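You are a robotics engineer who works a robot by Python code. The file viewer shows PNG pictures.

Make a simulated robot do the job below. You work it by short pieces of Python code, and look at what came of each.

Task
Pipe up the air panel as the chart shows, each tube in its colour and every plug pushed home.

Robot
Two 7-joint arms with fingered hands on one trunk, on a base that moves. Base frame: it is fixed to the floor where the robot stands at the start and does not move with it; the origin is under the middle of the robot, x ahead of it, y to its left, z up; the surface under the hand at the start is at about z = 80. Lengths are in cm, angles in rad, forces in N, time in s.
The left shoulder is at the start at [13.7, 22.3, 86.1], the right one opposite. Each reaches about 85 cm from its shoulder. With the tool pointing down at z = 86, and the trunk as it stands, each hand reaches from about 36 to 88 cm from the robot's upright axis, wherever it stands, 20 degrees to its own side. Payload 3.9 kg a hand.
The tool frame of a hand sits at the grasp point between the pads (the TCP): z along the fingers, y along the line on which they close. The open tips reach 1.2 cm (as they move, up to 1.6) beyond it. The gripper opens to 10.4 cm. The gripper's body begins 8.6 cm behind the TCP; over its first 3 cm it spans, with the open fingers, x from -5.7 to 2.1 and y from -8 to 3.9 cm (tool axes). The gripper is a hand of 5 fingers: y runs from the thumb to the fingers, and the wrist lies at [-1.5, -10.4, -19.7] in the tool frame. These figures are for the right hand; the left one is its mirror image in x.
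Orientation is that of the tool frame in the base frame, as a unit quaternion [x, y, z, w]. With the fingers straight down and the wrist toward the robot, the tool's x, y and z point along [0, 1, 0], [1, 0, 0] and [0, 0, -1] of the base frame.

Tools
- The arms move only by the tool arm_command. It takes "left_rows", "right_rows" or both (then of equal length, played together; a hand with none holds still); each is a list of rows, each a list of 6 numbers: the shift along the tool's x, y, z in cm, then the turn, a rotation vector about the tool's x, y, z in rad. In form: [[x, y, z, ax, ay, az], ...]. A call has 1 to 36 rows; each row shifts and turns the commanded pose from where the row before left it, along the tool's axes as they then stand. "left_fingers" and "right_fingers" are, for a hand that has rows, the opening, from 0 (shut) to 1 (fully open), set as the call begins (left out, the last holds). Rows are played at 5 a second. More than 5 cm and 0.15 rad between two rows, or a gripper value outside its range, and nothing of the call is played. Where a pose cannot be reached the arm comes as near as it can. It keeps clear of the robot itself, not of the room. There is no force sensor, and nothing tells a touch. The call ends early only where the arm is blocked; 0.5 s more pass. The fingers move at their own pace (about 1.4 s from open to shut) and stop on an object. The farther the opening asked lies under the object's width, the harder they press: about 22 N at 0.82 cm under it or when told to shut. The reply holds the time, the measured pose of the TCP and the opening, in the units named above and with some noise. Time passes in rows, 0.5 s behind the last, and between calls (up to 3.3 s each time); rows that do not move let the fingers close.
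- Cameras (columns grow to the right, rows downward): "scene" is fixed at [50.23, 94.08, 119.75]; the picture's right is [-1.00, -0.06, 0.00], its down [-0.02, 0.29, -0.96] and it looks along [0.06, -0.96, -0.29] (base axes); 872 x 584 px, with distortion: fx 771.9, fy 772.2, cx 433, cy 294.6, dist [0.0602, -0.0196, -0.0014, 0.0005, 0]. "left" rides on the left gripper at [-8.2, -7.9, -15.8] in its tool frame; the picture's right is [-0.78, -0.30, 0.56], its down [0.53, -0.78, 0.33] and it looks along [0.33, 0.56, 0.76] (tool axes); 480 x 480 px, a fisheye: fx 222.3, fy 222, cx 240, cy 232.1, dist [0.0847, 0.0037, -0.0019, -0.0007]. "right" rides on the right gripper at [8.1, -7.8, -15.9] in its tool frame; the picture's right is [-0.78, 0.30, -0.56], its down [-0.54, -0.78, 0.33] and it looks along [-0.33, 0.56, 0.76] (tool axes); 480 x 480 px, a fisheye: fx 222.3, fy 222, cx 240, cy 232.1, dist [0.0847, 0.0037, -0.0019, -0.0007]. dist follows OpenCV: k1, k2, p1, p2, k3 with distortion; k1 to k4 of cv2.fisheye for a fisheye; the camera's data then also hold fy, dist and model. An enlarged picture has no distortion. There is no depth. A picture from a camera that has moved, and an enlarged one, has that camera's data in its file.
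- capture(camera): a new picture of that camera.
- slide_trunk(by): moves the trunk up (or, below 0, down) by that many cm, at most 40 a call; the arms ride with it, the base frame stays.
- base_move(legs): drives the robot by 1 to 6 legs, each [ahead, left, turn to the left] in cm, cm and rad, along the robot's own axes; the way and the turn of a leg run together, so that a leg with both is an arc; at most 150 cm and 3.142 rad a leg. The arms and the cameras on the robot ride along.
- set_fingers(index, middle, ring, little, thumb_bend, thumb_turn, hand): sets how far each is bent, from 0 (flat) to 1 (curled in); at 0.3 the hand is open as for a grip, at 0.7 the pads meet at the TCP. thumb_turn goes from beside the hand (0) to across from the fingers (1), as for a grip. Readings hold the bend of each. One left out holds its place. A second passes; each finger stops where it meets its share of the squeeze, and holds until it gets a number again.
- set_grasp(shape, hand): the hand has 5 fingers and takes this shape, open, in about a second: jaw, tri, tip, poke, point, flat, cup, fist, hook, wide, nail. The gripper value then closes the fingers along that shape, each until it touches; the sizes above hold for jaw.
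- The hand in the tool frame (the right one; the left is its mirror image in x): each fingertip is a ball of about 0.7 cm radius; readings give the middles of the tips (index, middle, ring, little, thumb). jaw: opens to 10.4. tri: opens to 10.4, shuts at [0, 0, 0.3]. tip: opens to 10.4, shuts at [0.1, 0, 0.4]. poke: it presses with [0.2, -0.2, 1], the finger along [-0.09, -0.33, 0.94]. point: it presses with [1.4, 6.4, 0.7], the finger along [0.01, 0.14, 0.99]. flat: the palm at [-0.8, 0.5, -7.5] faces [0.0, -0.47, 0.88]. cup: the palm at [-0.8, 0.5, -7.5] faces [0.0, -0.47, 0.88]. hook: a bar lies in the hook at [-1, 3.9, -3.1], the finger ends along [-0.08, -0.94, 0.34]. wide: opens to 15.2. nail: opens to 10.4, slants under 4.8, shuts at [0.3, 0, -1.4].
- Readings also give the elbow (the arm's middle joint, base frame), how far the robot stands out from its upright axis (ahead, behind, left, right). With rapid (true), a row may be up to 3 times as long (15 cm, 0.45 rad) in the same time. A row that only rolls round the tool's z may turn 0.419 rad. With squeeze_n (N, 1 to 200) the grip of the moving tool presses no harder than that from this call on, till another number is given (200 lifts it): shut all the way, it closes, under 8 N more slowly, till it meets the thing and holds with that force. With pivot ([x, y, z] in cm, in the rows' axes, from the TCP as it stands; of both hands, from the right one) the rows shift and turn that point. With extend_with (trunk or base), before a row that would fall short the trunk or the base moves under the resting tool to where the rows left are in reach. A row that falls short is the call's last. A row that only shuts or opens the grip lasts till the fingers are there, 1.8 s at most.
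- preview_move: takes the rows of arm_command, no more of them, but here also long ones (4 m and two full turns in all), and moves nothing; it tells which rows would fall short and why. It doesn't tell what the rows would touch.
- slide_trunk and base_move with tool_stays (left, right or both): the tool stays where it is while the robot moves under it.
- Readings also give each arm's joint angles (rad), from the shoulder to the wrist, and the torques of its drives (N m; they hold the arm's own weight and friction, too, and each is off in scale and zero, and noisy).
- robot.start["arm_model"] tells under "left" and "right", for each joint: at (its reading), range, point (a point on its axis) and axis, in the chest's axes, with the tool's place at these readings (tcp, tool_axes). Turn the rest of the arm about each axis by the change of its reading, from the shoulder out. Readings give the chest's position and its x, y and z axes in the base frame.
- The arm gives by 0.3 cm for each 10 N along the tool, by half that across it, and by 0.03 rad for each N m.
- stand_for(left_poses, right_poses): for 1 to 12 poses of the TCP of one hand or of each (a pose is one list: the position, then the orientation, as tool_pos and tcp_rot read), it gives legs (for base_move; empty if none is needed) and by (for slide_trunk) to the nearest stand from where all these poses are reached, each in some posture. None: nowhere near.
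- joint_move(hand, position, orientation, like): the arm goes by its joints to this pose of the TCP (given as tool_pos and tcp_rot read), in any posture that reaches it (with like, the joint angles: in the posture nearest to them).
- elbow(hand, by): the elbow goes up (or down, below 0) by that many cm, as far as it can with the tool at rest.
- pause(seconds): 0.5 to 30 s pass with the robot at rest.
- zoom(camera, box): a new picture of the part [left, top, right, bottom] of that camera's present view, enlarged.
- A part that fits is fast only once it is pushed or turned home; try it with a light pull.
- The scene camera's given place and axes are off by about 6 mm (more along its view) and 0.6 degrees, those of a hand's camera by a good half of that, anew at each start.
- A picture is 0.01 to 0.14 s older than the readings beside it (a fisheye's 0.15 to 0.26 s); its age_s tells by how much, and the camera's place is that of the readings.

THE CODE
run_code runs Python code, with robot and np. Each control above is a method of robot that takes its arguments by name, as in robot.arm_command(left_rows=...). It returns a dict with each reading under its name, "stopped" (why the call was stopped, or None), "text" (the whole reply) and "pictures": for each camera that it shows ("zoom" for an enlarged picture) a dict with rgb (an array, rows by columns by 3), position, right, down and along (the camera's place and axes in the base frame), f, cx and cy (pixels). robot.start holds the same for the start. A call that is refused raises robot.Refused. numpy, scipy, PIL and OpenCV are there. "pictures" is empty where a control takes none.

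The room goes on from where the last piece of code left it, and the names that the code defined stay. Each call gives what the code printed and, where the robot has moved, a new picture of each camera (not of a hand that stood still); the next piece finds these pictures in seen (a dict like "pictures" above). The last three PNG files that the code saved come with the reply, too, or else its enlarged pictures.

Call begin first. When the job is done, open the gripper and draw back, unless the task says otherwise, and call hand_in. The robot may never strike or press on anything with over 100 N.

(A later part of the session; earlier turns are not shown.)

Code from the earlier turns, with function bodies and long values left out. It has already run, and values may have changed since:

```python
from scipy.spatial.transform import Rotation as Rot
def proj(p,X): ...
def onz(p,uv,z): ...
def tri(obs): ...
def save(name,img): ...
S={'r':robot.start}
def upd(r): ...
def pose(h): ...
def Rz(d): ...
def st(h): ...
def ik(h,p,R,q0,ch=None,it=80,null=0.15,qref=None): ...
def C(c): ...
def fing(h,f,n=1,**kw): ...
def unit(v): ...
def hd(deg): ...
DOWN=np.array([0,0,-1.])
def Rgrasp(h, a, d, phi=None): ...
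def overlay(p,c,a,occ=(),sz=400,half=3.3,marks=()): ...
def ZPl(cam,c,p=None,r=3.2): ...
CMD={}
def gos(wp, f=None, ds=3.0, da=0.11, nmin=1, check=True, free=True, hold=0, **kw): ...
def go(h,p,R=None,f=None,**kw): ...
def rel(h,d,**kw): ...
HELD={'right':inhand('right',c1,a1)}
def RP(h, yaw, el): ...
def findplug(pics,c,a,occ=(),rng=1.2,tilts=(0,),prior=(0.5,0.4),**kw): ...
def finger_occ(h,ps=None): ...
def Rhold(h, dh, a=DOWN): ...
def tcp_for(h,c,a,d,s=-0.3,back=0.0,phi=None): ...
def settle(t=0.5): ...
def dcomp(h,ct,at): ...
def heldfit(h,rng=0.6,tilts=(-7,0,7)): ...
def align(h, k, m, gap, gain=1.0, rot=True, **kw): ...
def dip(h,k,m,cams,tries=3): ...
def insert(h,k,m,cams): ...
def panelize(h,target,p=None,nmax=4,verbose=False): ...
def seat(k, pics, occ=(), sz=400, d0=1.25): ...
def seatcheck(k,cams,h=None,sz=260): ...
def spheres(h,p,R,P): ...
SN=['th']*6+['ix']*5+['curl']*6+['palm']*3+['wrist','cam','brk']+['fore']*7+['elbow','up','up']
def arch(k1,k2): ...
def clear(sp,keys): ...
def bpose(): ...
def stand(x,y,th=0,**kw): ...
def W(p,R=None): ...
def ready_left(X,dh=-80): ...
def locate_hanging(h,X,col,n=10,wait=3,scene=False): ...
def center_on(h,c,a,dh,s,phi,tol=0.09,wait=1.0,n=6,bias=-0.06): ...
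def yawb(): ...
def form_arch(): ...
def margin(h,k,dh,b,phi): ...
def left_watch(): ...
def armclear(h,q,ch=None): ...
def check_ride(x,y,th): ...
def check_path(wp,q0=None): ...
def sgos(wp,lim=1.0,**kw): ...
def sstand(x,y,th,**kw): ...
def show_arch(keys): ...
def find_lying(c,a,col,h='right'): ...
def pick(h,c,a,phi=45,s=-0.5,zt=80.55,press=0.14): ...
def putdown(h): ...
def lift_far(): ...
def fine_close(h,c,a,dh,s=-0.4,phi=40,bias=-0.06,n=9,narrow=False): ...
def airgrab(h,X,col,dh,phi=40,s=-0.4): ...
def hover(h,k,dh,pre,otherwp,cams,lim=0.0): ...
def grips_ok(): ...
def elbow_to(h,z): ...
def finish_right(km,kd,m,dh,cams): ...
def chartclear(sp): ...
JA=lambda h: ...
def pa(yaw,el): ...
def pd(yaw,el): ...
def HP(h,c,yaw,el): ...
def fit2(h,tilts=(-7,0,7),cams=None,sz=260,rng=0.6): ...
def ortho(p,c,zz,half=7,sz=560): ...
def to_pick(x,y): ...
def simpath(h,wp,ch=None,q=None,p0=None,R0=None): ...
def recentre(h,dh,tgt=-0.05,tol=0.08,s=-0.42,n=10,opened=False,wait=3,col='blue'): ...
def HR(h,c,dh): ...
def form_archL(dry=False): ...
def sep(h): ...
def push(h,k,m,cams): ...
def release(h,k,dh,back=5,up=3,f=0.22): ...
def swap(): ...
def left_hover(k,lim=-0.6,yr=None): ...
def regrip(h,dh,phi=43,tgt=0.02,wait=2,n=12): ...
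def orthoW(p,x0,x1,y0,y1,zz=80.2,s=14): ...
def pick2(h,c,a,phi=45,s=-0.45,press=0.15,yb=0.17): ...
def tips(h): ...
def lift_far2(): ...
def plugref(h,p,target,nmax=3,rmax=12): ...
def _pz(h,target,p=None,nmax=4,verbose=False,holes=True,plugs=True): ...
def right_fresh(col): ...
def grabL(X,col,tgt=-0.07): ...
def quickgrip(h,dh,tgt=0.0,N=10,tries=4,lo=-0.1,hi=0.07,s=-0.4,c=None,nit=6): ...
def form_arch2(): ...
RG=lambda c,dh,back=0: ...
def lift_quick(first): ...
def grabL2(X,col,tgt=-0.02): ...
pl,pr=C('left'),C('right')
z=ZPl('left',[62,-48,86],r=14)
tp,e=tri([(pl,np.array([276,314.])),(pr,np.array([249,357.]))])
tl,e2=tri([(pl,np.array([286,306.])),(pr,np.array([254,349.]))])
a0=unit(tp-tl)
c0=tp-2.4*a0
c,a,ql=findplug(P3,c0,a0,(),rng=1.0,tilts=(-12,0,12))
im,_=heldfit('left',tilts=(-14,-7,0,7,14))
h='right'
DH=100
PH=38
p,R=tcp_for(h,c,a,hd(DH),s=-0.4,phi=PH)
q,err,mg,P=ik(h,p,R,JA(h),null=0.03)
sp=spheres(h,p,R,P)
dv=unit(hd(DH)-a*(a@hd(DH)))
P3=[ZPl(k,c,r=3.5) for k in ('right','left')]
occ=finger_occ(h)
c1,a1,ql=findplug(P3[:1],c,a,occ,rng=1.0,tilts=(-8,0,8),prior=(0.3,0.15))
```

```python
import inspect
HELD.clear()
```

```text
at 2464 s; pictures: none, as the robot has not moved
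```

```python
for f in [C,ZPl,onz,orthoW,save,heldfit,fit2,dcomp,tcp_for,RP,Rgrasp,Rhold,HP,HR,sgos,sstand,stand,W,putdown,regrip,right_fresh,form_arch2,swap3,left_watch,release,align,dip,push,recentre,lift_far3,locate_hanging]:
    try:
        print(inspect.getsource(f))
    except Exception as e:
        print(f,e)
ps=[robot.capture(camera=c)['pictures'][c] for c in ['scene','left','right']]
save('a.png',ps[0]['rgb']);save('b.png',np.hstack([ps[1]['rgb'],ps[2]['rgb']]))
```

```text
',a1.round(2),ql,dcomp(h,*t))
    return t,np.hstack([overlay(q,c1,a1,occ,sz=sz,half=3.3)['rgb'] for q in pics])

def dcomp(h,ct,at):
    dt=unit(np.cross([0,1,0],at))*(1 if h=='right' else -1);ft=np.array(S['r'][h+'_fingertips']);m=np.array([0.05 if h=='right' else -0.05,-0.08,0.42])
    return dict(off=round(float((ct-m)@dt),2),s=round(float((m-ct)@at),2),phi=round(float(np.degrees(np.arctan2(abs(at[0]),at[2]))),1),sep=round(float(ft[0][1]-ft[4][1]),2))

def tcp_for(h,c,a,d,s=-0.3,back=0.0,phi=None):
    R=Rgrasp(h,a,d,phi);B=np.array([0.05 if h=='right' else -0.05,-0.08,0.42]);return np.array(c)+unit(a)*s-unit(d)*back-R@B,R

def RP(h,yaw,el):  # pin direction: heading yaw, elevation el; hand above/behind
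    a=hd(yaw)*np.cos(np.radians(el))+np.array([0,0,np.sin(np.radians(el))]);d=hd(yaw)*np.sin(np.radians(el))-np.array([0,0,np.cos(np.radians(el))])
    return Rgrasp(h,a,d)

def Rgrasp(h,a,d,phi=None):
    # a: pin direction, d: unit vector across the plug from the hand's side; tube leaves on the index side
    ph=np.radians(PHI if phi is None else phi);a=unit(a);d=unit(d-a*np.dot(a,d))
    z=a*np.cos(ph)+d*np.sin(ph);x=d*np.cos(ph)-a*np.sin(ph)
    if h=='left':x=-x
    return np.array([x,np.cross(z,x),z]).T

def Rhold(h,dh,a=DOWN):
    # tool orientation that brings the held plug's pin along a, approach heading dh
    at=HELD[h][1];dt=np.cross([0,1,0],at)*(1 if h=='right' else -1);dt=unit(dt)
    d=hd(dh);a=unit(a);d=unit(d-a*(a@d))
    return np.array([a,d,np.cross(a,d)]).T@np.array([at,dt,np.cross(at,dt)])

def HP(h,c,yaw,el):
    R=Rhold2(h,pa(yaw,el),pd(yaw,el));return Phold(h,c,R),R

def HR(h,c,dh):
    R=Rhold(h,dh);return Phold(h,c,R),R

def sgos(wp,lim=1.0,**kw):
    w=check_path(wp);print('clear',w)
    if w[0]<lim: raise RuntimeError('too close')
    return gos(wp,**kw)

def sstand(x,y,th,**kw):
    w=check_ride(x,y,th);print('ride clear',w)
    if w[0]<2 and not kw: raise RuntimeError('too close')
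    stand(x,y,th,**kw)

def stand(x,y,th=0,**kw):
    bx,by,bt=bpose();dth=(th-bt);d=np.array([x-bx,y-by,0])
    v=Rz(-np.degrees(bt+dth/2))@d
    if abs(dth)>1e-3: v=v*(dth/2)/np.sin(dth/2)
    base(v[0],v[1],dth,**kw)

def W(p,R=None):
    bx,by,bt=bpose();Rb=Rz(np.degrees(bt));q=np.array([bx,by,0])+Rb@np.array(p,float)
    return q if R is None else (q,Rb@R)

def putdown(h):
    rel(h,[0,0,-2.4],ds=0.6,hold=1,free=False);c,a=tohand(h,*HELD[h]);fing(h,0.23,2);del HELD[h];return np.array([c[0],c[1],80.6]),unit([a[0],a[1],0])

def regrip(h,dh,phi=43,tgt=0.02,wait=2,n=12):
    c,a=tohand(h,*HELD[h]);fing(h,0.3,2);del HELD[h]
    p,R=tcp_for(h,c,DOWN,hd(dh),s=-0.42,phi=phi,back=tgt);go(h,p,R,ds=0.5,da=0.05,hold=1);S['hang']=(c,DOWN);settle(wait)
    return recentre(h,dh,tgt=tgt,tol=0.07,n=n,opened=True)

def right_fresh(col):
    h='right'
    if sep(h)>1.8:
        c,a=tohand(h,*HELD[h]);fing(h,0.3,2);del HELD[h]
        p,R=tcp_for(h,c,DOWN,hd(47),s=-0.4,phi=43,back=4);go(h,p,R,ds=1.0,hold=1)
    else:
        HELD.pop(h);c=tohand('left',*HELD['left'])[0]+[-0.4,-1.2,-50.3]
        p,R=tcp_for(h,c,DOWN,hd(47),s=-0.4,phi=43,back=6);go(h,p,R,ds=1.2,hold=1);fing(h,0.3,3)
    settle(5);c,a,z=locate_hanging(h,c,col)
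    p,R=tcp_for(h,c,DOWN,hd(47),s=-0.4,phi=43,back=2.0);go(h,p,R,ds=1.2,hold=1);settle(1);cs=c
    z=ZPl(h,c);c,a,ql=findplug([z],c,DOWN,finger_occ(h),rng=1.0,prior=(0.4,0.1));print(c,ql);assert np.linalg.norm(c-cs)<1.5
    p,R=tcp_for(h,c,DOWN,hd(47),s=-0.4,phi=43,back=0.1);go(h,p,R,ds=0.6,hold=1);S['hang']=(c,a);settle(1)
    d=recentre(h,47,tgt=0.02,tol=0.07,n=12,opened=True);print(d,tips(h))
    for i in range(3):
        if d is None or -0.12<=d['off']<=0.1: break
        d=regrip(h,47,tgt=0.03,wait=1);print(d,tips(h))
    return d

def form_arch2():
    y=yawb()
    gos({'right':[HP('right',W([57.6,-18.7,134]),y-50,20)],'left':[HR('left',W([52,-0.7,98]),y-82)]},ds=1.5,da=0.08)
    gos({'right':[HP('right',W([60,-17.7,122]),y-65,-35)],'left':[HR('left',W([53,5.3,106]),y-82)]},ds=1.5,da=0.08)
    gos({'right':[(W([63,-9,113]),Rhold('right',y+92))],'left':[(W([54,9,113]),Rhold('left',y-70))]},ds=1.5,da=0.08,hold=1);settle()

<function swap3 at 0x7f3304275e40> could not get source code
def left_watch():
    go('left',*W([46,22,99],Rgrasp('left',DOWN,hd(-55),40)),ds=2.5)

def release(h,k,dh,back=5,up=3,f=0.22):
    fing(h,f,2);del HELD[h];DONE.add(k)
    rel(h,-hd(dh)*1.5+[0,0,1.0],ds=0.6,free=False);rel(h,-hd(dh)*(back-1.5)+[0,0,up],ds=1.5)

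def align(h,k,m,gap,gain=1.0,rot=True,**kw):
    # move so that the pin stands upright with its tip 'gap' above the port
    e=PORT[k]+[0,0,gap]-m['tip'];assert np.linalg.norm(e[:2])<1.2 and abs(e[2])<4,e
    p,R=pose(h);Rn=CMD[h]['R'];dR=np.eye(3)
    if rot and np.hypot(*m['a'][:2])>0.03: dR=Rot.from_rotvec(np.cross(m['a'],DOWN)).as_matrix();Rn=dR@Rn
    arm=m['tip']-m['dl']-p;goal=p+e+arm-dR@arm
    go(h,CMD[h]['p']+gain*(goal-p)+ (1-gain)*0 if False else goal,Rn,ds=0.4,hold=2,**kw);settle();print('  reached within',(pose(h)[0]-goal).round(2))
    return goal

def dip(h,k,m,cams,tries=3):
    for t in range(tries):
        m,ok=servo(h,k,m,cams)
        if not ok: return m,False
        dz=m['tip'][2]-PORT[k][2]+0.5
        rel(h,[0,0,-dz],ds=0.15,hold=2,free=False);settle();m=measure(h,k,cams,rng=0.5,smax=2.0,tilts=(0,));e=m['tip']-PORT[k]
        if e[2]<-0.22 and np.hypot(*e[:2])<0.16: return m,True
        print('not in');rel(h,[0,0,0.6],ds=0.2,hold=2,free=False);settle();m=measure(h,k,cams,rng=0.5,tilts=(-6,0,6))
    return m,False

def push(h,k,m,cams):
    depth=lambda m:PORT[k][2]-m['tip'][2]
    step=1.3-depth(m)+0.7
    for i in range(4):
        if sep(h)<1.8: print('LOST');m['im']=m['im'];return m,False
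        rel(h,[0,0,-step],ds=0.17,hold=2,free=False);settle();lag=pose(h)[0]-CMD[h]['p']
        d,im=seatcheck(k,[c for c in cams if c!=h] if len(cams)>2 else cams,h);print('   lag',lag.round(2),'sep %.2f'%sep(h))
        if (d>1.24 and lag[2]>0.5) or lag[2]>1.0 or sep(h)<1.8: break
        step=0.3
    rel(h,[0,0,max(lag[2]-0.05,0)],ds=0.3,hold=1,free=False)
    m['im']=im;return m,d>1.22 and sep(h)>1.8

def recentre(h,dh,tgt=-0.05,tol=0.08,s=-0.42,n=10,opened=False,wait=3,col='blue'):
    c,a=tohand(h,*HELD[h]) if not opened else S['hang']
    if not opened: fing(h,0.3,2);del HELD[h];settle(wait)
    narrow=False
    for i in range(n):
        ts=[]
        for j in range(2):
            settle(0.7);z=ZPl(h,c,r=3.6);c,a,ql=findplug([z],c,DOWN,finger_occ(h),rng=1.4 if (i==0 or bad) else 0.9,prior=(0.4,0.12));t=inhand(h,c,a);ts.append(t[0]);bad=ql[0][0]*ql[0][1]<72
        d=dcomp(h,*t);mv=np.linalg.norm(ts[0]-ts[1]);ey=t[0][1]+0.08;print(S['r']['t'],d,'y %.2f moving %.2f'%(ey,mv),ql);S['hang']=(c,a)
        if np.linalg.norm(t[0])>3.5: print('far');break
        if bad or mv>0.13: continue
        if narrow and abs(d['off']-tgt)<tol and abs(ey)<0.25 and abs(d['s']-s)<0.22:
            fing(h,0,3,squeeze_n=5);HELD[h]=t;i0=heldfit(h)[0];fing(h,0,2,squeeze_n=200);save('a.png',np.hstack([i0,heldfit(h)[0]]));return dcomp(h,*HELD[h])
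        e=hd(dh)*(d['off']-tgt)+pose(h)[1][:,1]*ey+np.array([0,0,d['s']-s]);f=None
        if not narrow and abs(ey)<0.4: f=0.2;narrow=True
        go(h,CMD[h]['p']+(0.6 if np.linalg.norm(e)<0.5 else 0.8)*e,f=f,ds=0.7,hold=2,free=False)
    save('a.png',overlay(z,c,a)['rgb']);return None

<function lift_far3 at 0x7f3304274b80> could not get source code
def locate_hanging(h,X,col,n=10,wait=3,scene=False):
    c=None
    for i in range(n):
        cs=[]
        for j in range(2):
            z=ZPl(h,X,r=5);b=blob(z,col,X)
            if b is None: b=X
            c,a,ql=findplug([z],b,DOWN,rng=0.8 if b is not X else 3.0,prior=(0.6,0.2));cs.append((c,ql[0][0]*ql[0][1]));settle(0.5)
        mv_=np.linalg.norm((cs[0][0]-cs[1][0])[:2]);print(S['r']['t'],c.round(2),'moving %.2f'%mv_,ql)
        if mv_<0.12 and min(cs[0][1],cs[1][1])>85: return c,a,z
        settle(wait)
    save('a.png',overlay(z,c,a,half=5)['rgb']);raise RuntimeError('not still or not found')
at 2466 s; pictures: a.png, b.png
```

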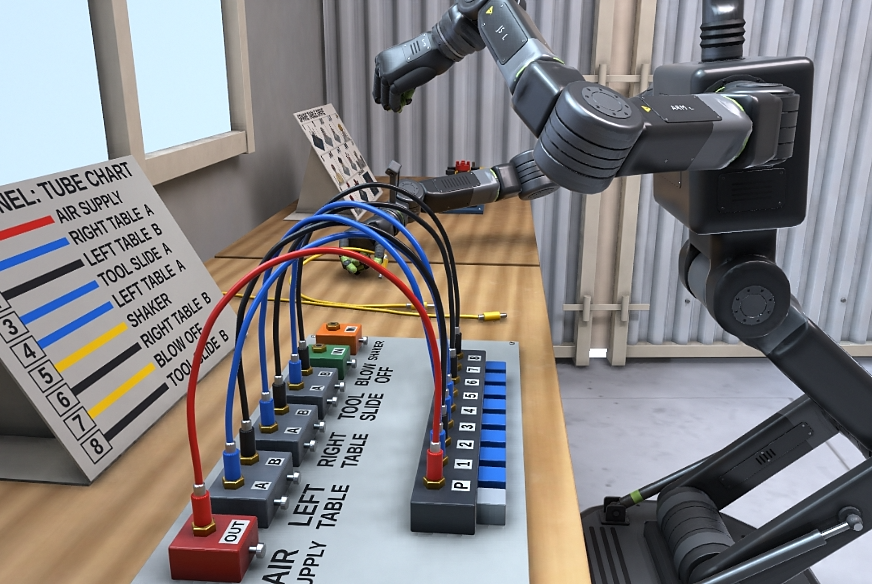

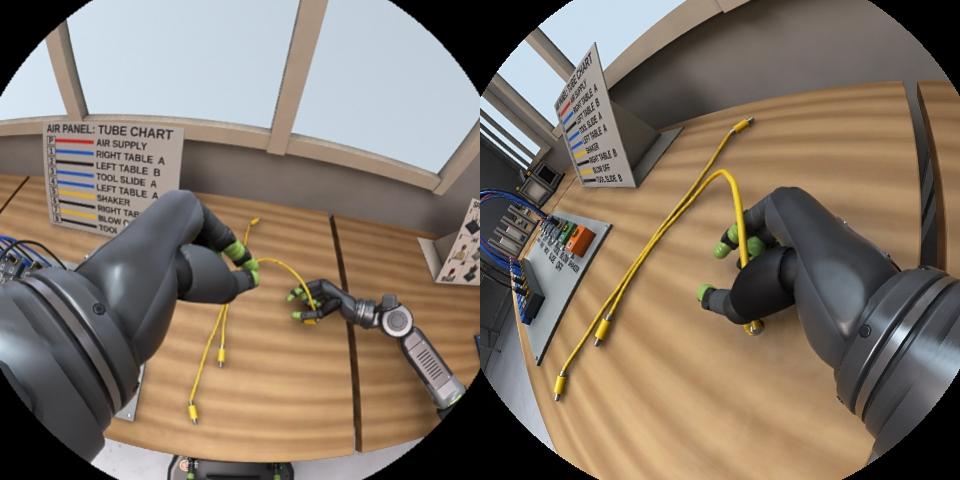

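```python
z1=robot.zoom(camera='right',box=[190,150,350,350])['pictures']['zoom'];z2=robot.zoom(camera='left',box=[250,240,360,350])['pictures']['zoom'];z3=robot.zoom(camera='scene',box=[300,200,440,320])['pictures']['zoom']
save('a.png',z1['rgb']);save('b.png',z2['rgb']);save('c.png',z3['rgb'])
print(pose('right'),tips('right'))
```

```text
(array([ 70.05, -41.05,  83.31]), array([[ 0.041,  0.976, -0.216],
       [ 0.452,  0.175,  0.875],
       [ 0.891, -0.133, -0.434]])) ([-0.07, 1.98, 0.45], [0.04, -2.15, 0.29])
at 2468 s; pictures: a.png, b.png, c.png
```

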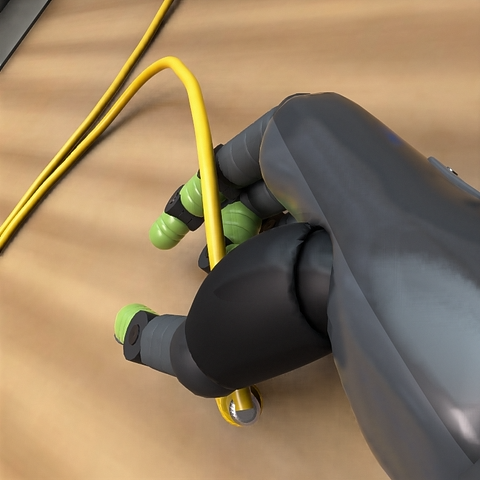

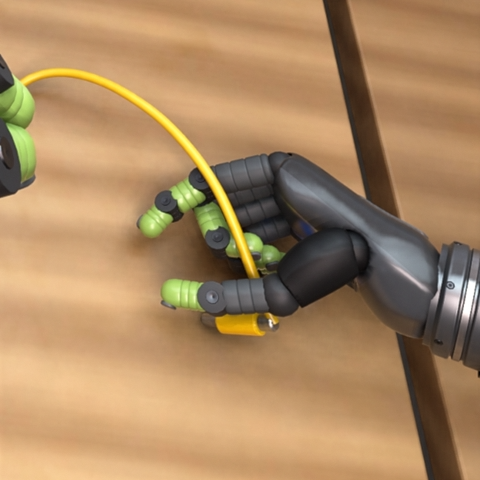

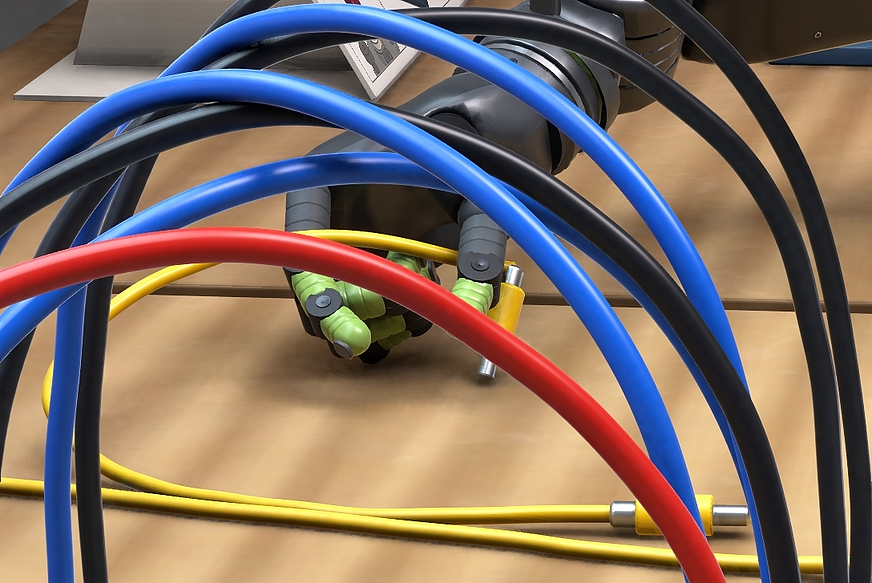

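```python
fing('left',0.3,1,squeeze_n=200)
p,R=pose('right')
R1=Rot.from_rotvec([-0.45,0,0]).as_matrix()@R;R2=Rot.from_rotvec([-0.8,0,0]).as_matrix()@R
print(R1[:,2],R2[:,2])
wp=[(p+[0,0,0.5],R1),(p+[0,-1,2],R2)]
print(check_path({'right':wp}))
for o in simpath('right',wp)[::2]: print(o)
sgos({'right':wp},lim=0.3,ds=1.0,da=0.07,f={'right':0.35},hold=1,squeeze_n=200);settle(1)
```

```text
[-0.216  0.599 -0.771] [-0.216  0.298 -0.93 ]
(43.0, 'cam', '8', 'right', (np.float64(70.0), np.float64(-42.0), np.float64(85.0)))
([70.0, -41.0, 83.0], [1.16, 0.58, -1.22, 1.2, 1.91, -0.64, 0.43], 0.0, [38.0, -74.0, 98.0])
([70.0, -41.0, 84.0], [1.33, 0.58, -1.41, 1.27, 1.66, -0.68, 0.72], 0.0, [40.0, -74.0, 102.0])
([70.0, -41.0, 84.0], [1.47, 0.53, -1.53, 1.3, 1.47, -0.81, 0.91], 0.0, [41.0, -73.0, 106.0])
([70.0, -42.0, 85.0], [1.58, 0.46, -1.61, 1.3, 1.35, -0.99, 1.01], 0.0, [43.0, -71.0, 109.0])
clear (43.0, 'cam', '8', 'right', (np.float64(70.0), np.float64(-42.0), np.float64(85.0)))
at 2475 s; pictures: scene, right, left
```

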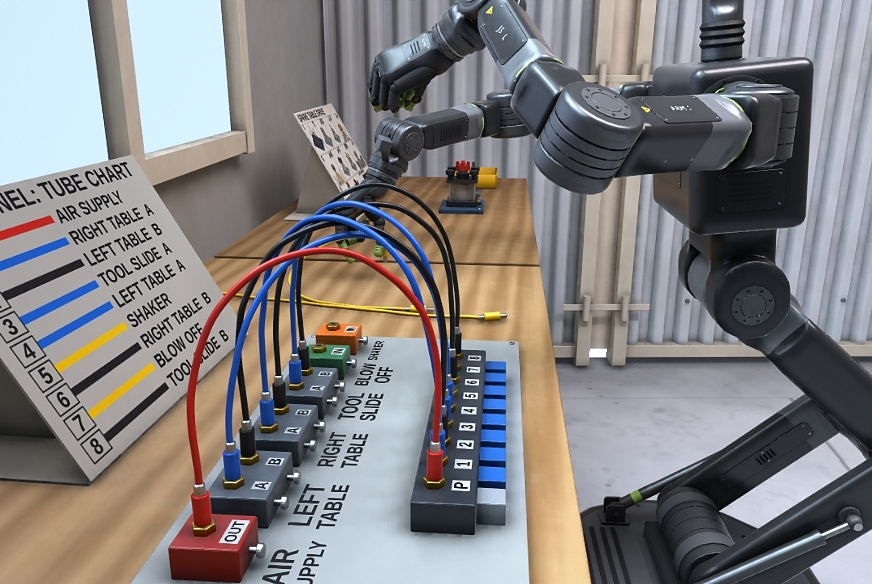

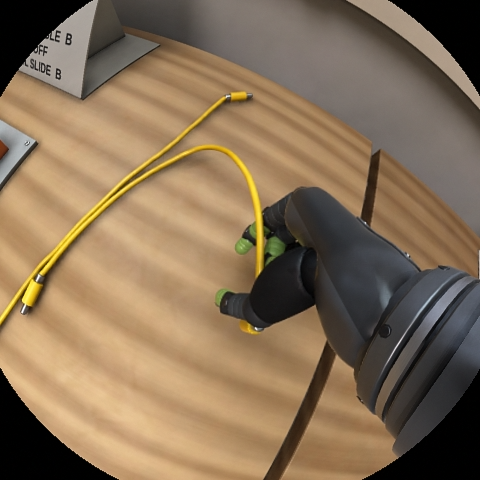

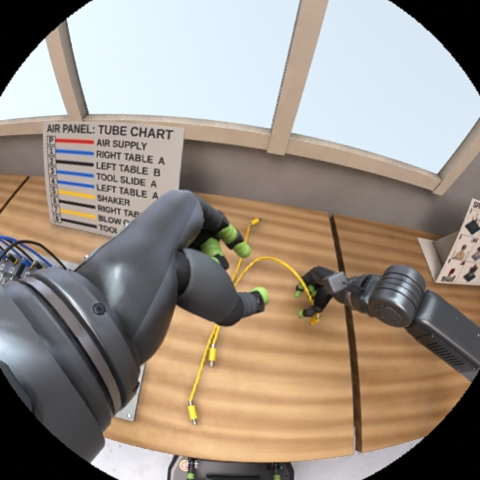

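```python
rel('right',[0,0,4],ds=0.8,f=0.5,hold=2);settle(1)
z1=robot.zoom(camera='right',box=[190,150,350,350])['pictures']['zoom'];z2=robot.zoom(camera='left',box=[250,240,360,350])['pictures']['zoom']
save('a.png',np.hstack([z1['rgb'],z2['rgb']]))
```

```text
at 2480 s; pictures: scene, right, a.png
```

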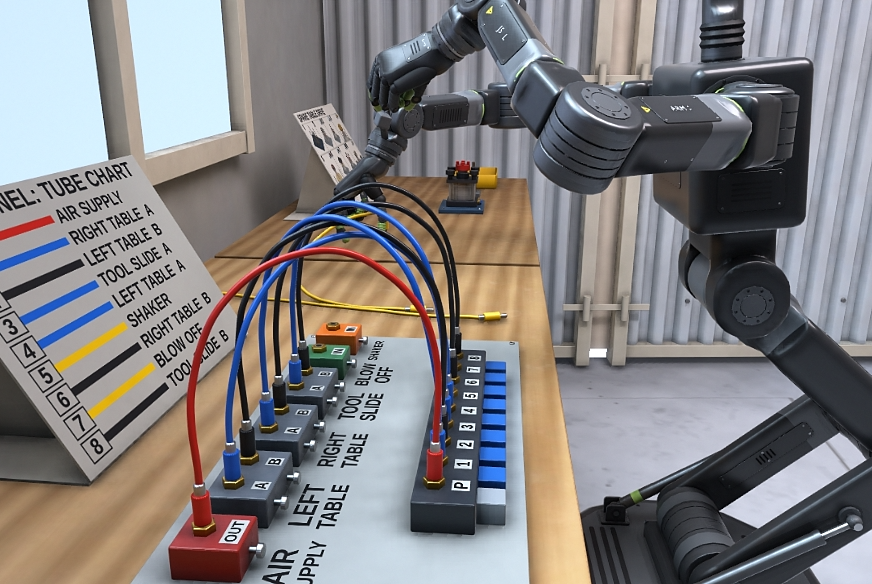

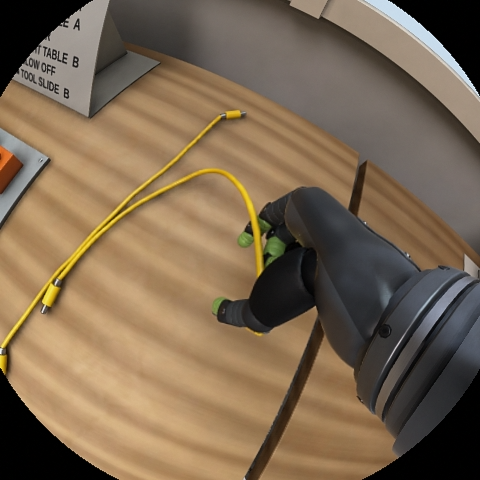

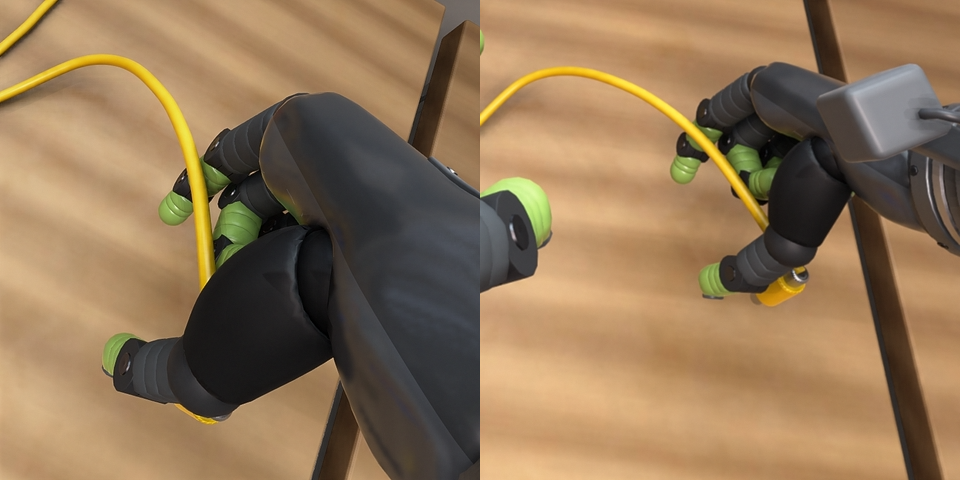

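```python
p,R=CMD['right']['p'].copy(),CMD['right']['R'].copy()
R1=Rz(-25)@Rot.from_rotvec([-0.15,0,0]).as_matrix()@R
wp=[(p+[0,1,-3],R1)]
for o in simpath('right',wp)[::2]: print(o)
sgos({'right':wp},ds=1.0,da=0.07,f={'right':1.0},hold=3);settle(1.5)
```

```text
([70.0, -42.0, 89.0], [1.66, 0.44, -1.62, 1.33, 1.32, -1.1, 1.17], 0.0, [43.0, -70.0, 111.0])
([70.0, -41.0, 87.0], [1.67, 0.36, -1.68, 1.32, 1.22, -1.21, 1.45], 0.0, [44.0, -68.0, 111.0])
clear (38.8, 'cam', '8', 'right', (np.float64(70.0), np.float64(-41.0), np.float64(86.0)))
at 2484 s; pictures: scene, right
```

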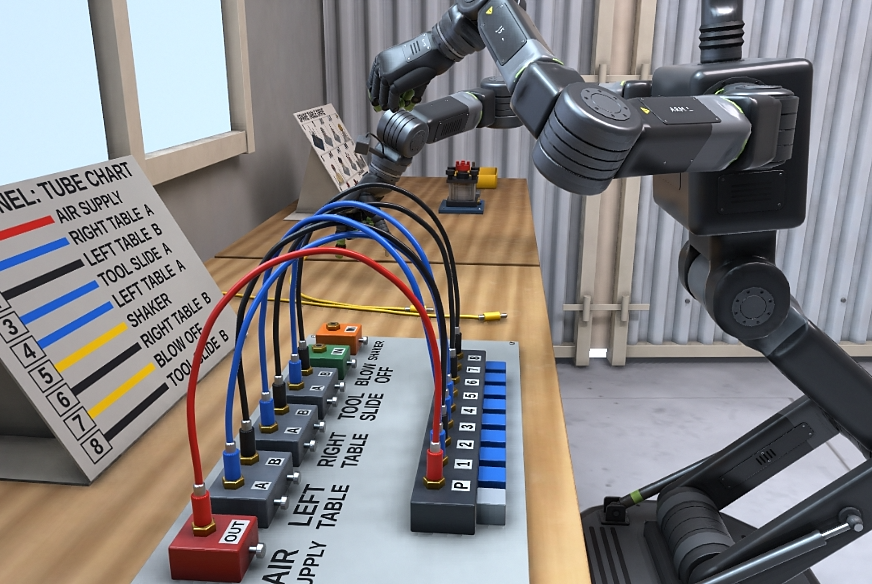

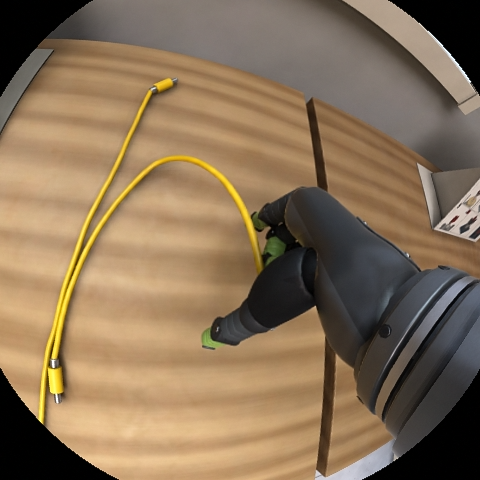

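```python
z2=robot.zoom(camera='left',box=[250,240,360,350])['pictures']['zoom'];z3=robot.zoom(camera='scene',box=[300,190,440,310])['pictures']['zoom']
save('a.png',z2['rgb']);save('b.png',z3['rgb'])
```

```text
at 2486 s; pictures: a.png, b.png
```

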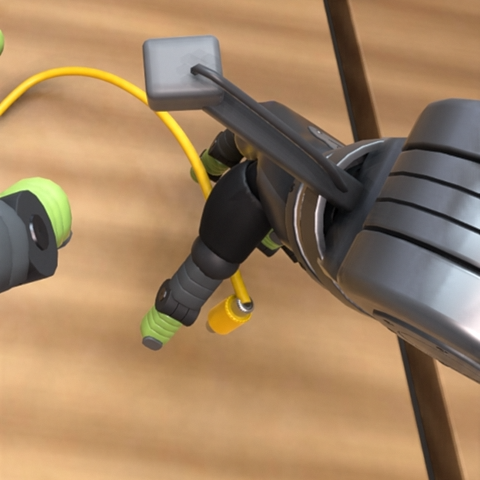

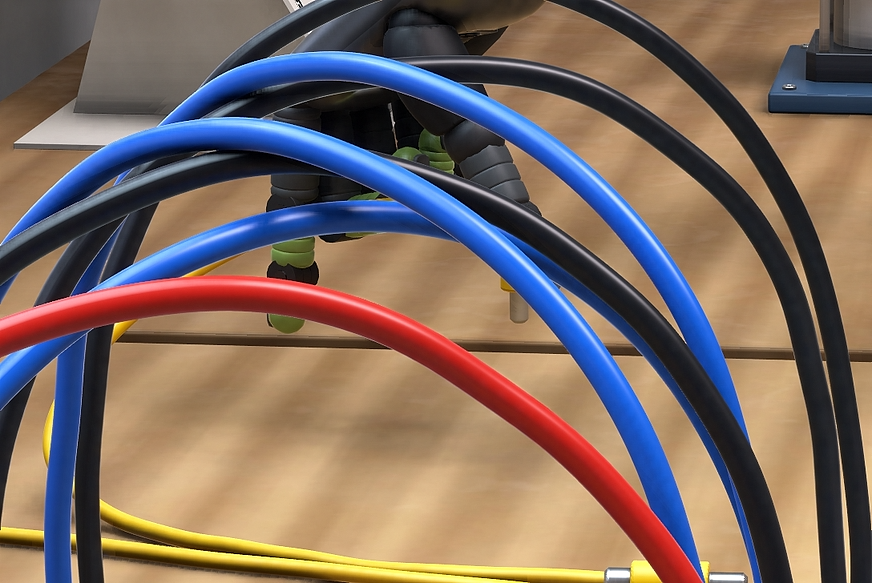

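```python
rel('right',[0,1.5,-3.3],ds=0.7,hold=1);settle(0.5)
rel('right',[1,-4,0],ds=0.7,hold=1);settle(0.5)
z2=robot.zoom(camera='left',box=[250,240,360,350])['pictures']['zoom'];save('a.png',z2['rgb']);st('right')
```

```text
right [ 71.08 -43.45  82.89] z [-0.127  0.238 -0.963] y [ 0.881 -0.418 -0.22 ] w 9.49 q [1.627, 0.353, -1.735, 1.267, 1.169, -1.192, 1.548]
at 2492 s; pictures: scene, right, a.png
```

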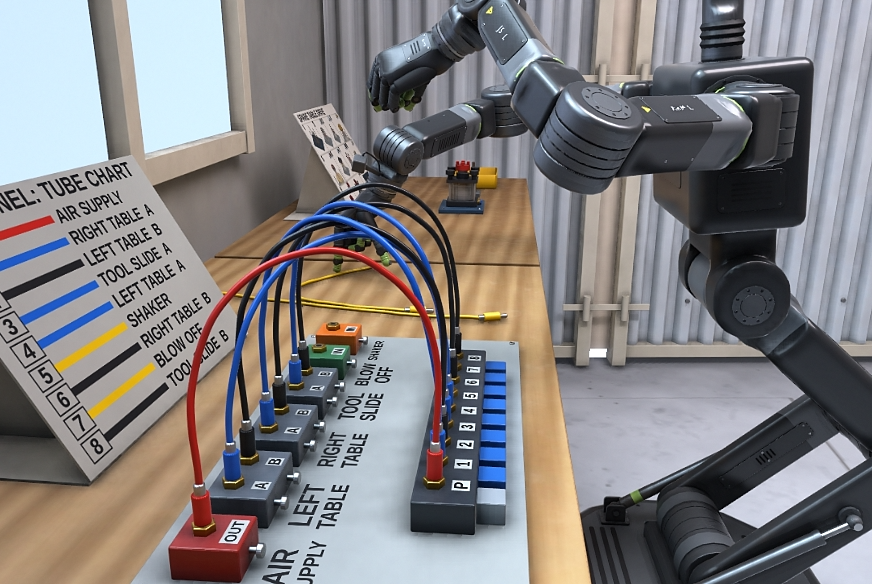

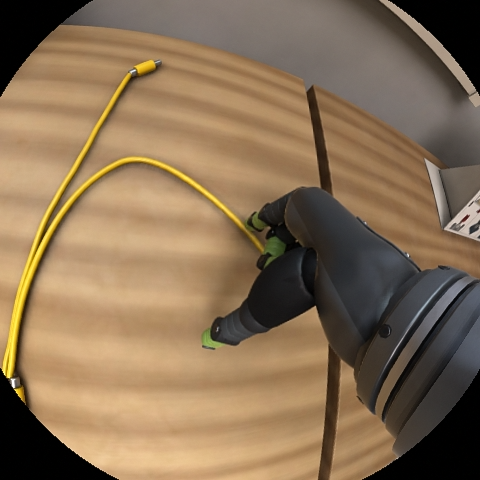

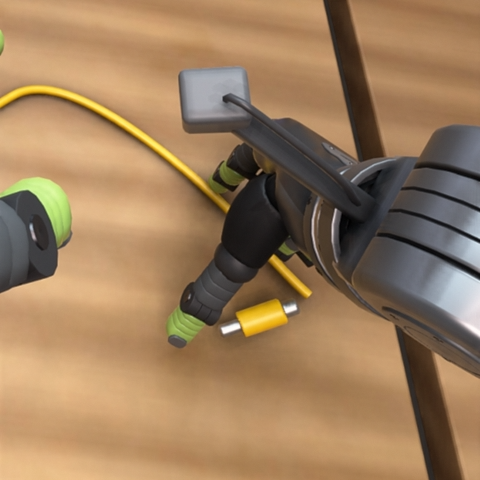

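```python
rel('right',[0,0,6],ds=1.0,hold=1);settle(0.5)
go('right',[66,-46,104],RP('right',-10,-5),ds=2,f=0.21,hold=1);settle(1)
pl=C('left');pr=C('right')
save('a.png',np.vstack([orthoW(pl,40,102,-60,-10,80.3,10),orthoW(pr,40,102,-60,-10,80.3,10)]))
z2=robot.zoom(camera='left',box=[285,290,345,350])['pictures']['zoom'];save('b.png',z2['rgb'])
```

```text
at 2502 s; pictures: scene, right, a.png, b.png
```

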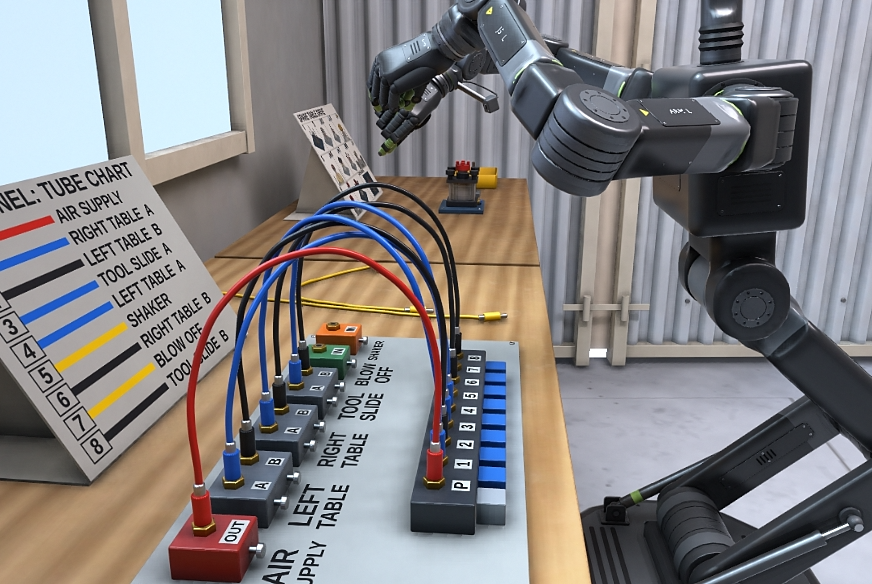

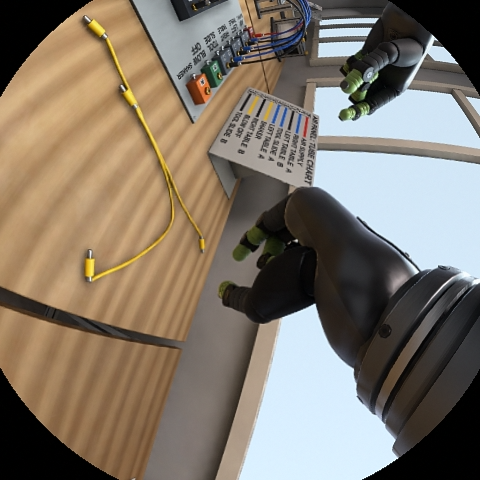

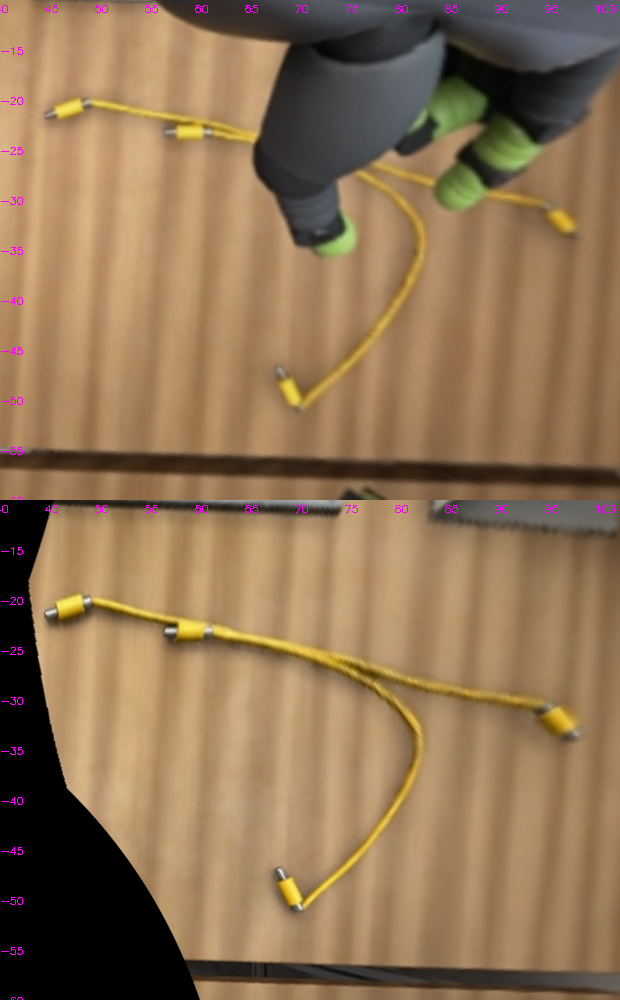

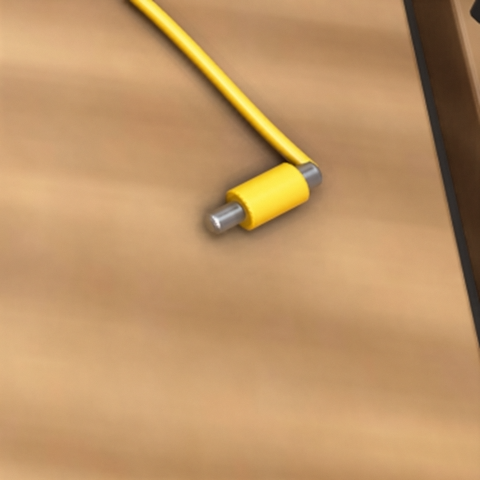

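```python
r=upd(robot.set_grasp(shape='nail',hand='right'));
ims=[]
for f in (0.5,0.3,0.2,0.13,0.0):
    r=fing('right',f,3);print(f,r['right_opening'] if 'right_opening' in r else '',np.round(r['right_fingertips'],2).tolist())
    if f in (0.3,0.13,0.0):
        ims.append(robot.zoom(camera='right',box=[200,200,310,310])['pictures']['zoom']['rgb'])
print([k for k in r.keys()])
save('a.png',np.hstack(ims))
z3=robot.zoom(camera='scene',box=[360,90,460,170])['pictures']['zoom'];save('b.png',z3['rgb'])
```

```text
0.5  [[-0.01, 3.25, -1.12], [-0.86, -0.42, -4.84], [-2.45, -0.71, -5.71], [-3.59, -0.82, -6.29], [0.13, -3.34, -1.16]]
0.3  [[0.28, 2.34, -1.39], [-0.93, -0.35, -4.66], [-2.47, -0.73, -5.5], [-3.6, -0.81, -6.21], [0.22, -2.5, -1.52]]
0.2  [[0.31, 1.78, -1.39], [-0.93, -0.35, -4.66], [-2.47, -0.73, -5.5], [-3.72, -0.82, -6.16], [0.18, -1.8, -1.45]]
0.13  [[0.33, 1.41, -1.44], [-0.85, -0.44, -4.8], [-2.51, -0.76, -5.62], [-3.59, -0.79, -6.2], [0.31, -1.4, -1.51]]
0.0  [[0.56, 0.29, -1.43], [-0.79, -0.48, -5.22], [-2.48, -0.69, -5.97], [-3.64, -0.72, -6.6], [0.36, -0.54, -1.47]]
['stopped', 'text', 't', 'left_tool_pos', 'left_tcp_rot', 'left_width', 'left_shape', 'left_bend', 'left_fingertips', 'left_joint angles', 'left_joint torques', 'left_elbow', 'right_tool_pos', 'right_tcp_rot', 'right_width', 'right_shape', 'right_bend', 'right_fingertips', 'right_joint angles', 'right_joint torques', 'right_elbow', "right joints allow a turn about the tool's z of", 'trunk travel left (down, up)', 'robot x, y, heading', 'stands out', 'chest position', 'chest axes', 'pictures']
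at 2511 s; pictures: scene, right, a.png, b.png
```

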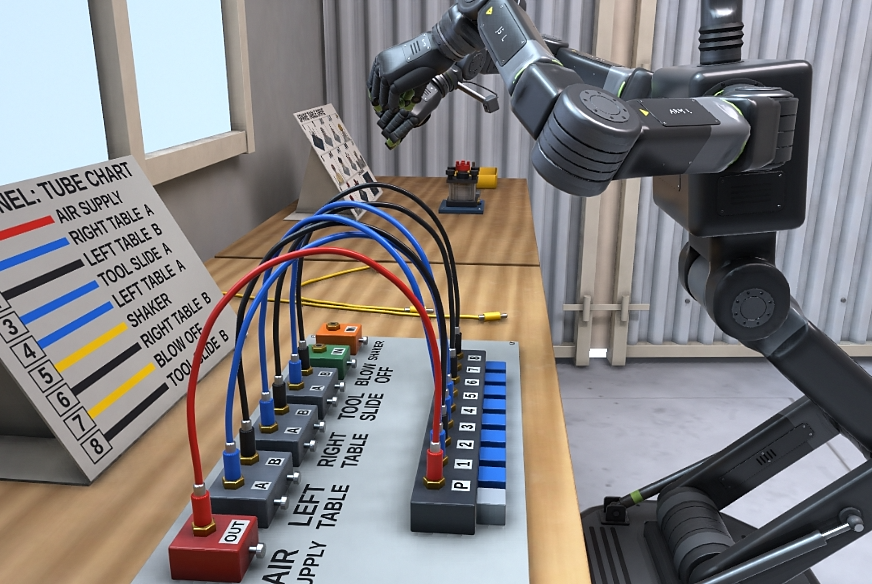

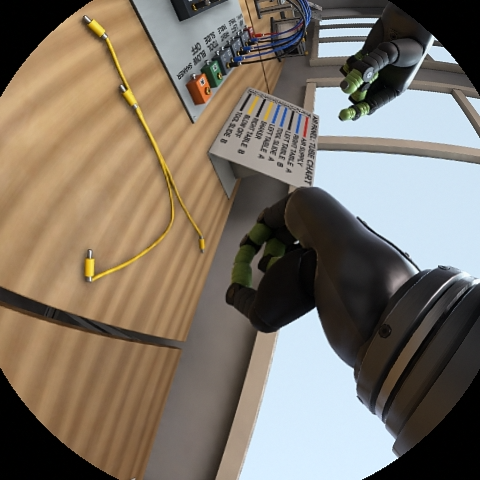

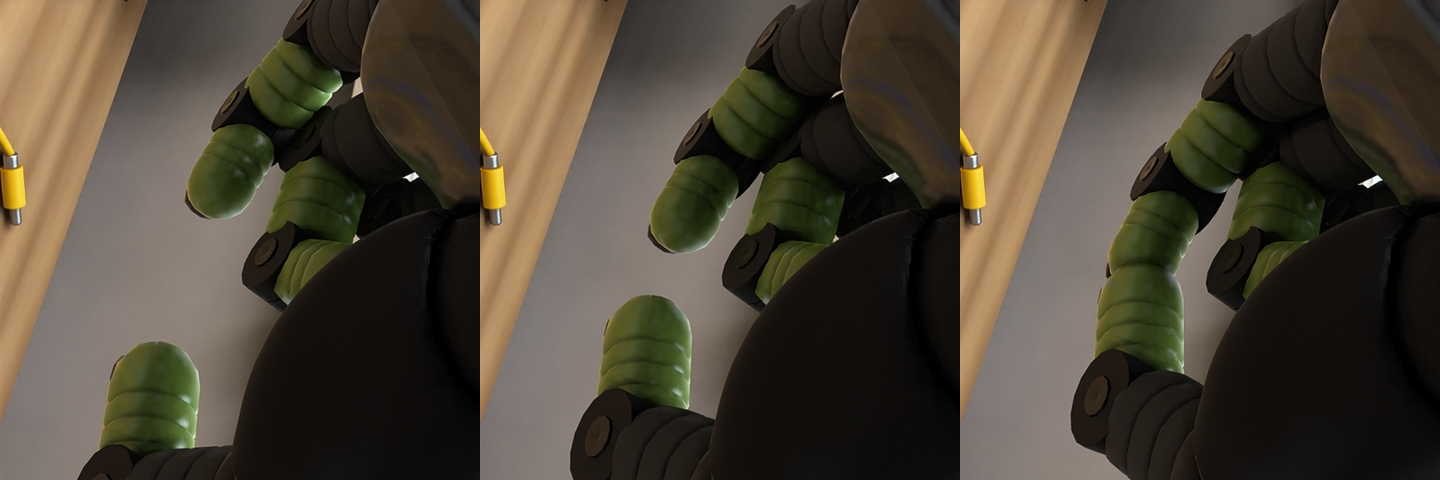

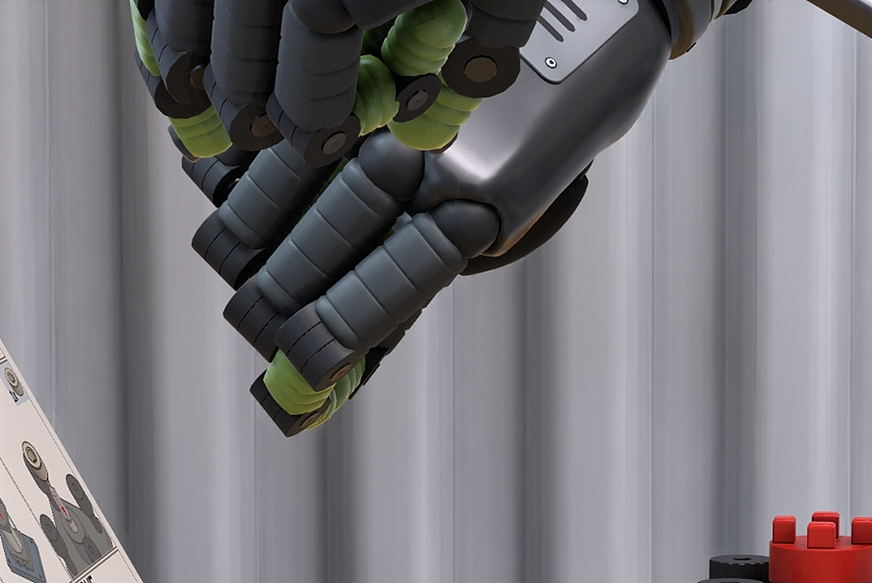

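```python
pr=C('right');cB=np.array([68.8,-48.8,80.55]);aB=hd(115)
z=ZPl('left',cB,r=4);z2=ZPl('right',cB,r=4);c1,a1,ql=findplug([z2,z],cB,aB,(),rng=1.2,tilts=(-10,0,10));print(c1,a1,ql)
cB=np.array([c1[0],c1[1],80.55]);aB=unit([a1[0],a1[1],0])
BN=np.array([0.27,0,-1.43])
Rn=np.array([aB,np.cross(DOWN,aB),DOWN]).T
wp=[(cB-Rn@BN+[0,0,12],Rn),(cB-Rn@BN+[0,0,3],Rn)]
for o in simpath('right',wp)[::3]: print(o)
sgos({'right':wp},f={'right':0.23},ds=2,hold=1);settle()
z=ZPl('right',cB,r=4);occ=finger_occ('right');c1,a1,ql=findplug([z],cB,aB,occ,rng=1.0,tilts=(-8,0,8));print(c1,a1,ql)
save('a.png',overlay(z,c1,a1,occ,half=4,sz=400)['rgb'])
```

```text
[ 68.839 -49.122  80.523] [-0.45   0.893 -0.011] [(149, 0.98), (128, 0.88)]
([66.0, -46.0, 103.0], [2.02, 0.76, -1.77, 1.82, 1.39, -0.75, -0.28], 0.0, [36.0, -79.0, 119.0])
([67.0, -47.0, 99.0], [1.95, 0.73, -1.77, 1.76, 1.33, -0.8, 0.04], 0.0, [37.0, -79.0, 118.0])
([68.0, -48.0, 95.0], [1.87, 0.7, -1.76, 1.67, 1.32, -0.85, 0.31], 0.0, [38.0, -78.0, 116.0])
([69.0, -49.0, 91.0], [1.79, 0.67, -1.74, 1.55, 1.36, -0.89, 0.52], 0.0, [39.0, -77.0, 114.0])
([69.0, -49.0, 84.0], [1.66, 0.66, -1.77, 1.53, 1.24, -0.79, 0.57], 0.0, [40.0, -77.0, 110.0])
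clear (46.9, 'ix', '8', 'right', (np.float64(66.0), np.float64(-46.0), np.float64(102.0)))
[ 68.605 -49.249  80.765] [-0.452  0.892 -0.014] [(108, 0.93)]
at 2515 s; pictures: scene, right, a.png
```

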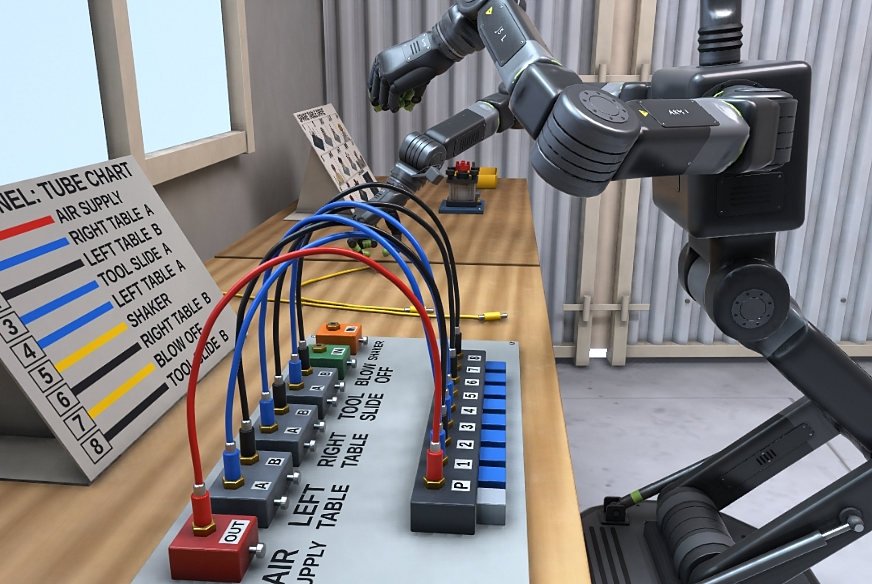

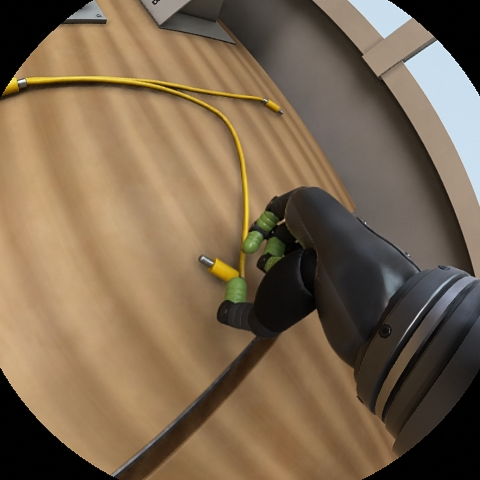

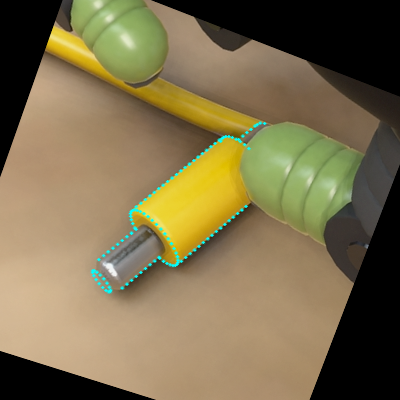

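```python
h='right';cB=onz(z,proj(z,c1),80.62);cB[2]=80.55;print(cB)
go(h,cB+aB*0.1-Rn@BN+[0,0,0.7],Rn,ds=0.6,hold=1);settle()
for i in range(5):
    rel(h,[0,0,-0.2],ds=0.2,hold=1,free=False);settle(0.5);lag=pose(h)[0]-CMD[h]['p'];ft=np.array(S['r']['right_fingertips']);p,R=pose(h)
    print(lag.round(2),'tips z',(p+R@ft[0])[2].round(2),(p+R@ft[4])[2].round(2),ft[0],ft[4])
    if lag[2]>0.13: break
z=ZPl('right',cB,r=4);save('a.png',z['rgb'])
```

```text
[ 68.693 -49.276  80.55 ]
[ 0.03 -0.07 -0.07] tips z 81.03 81.04 [ 0.18  1.94 -1.45] [ 0.32 -2.05 -1.46]
[ 0.   -0.01 -0.07] tips z 80.83 80.84 [ 0.18  1.94 -1.45] [ 0.32 -2.05 -1.46]
[-0.07 -0.13  0.15] tips z 80.77 80.86 [ 0.26  1.95 -1.37] [ 0.32 -2.05 -1.46]
at 2521 s; pictures: scene, right, a.png
```

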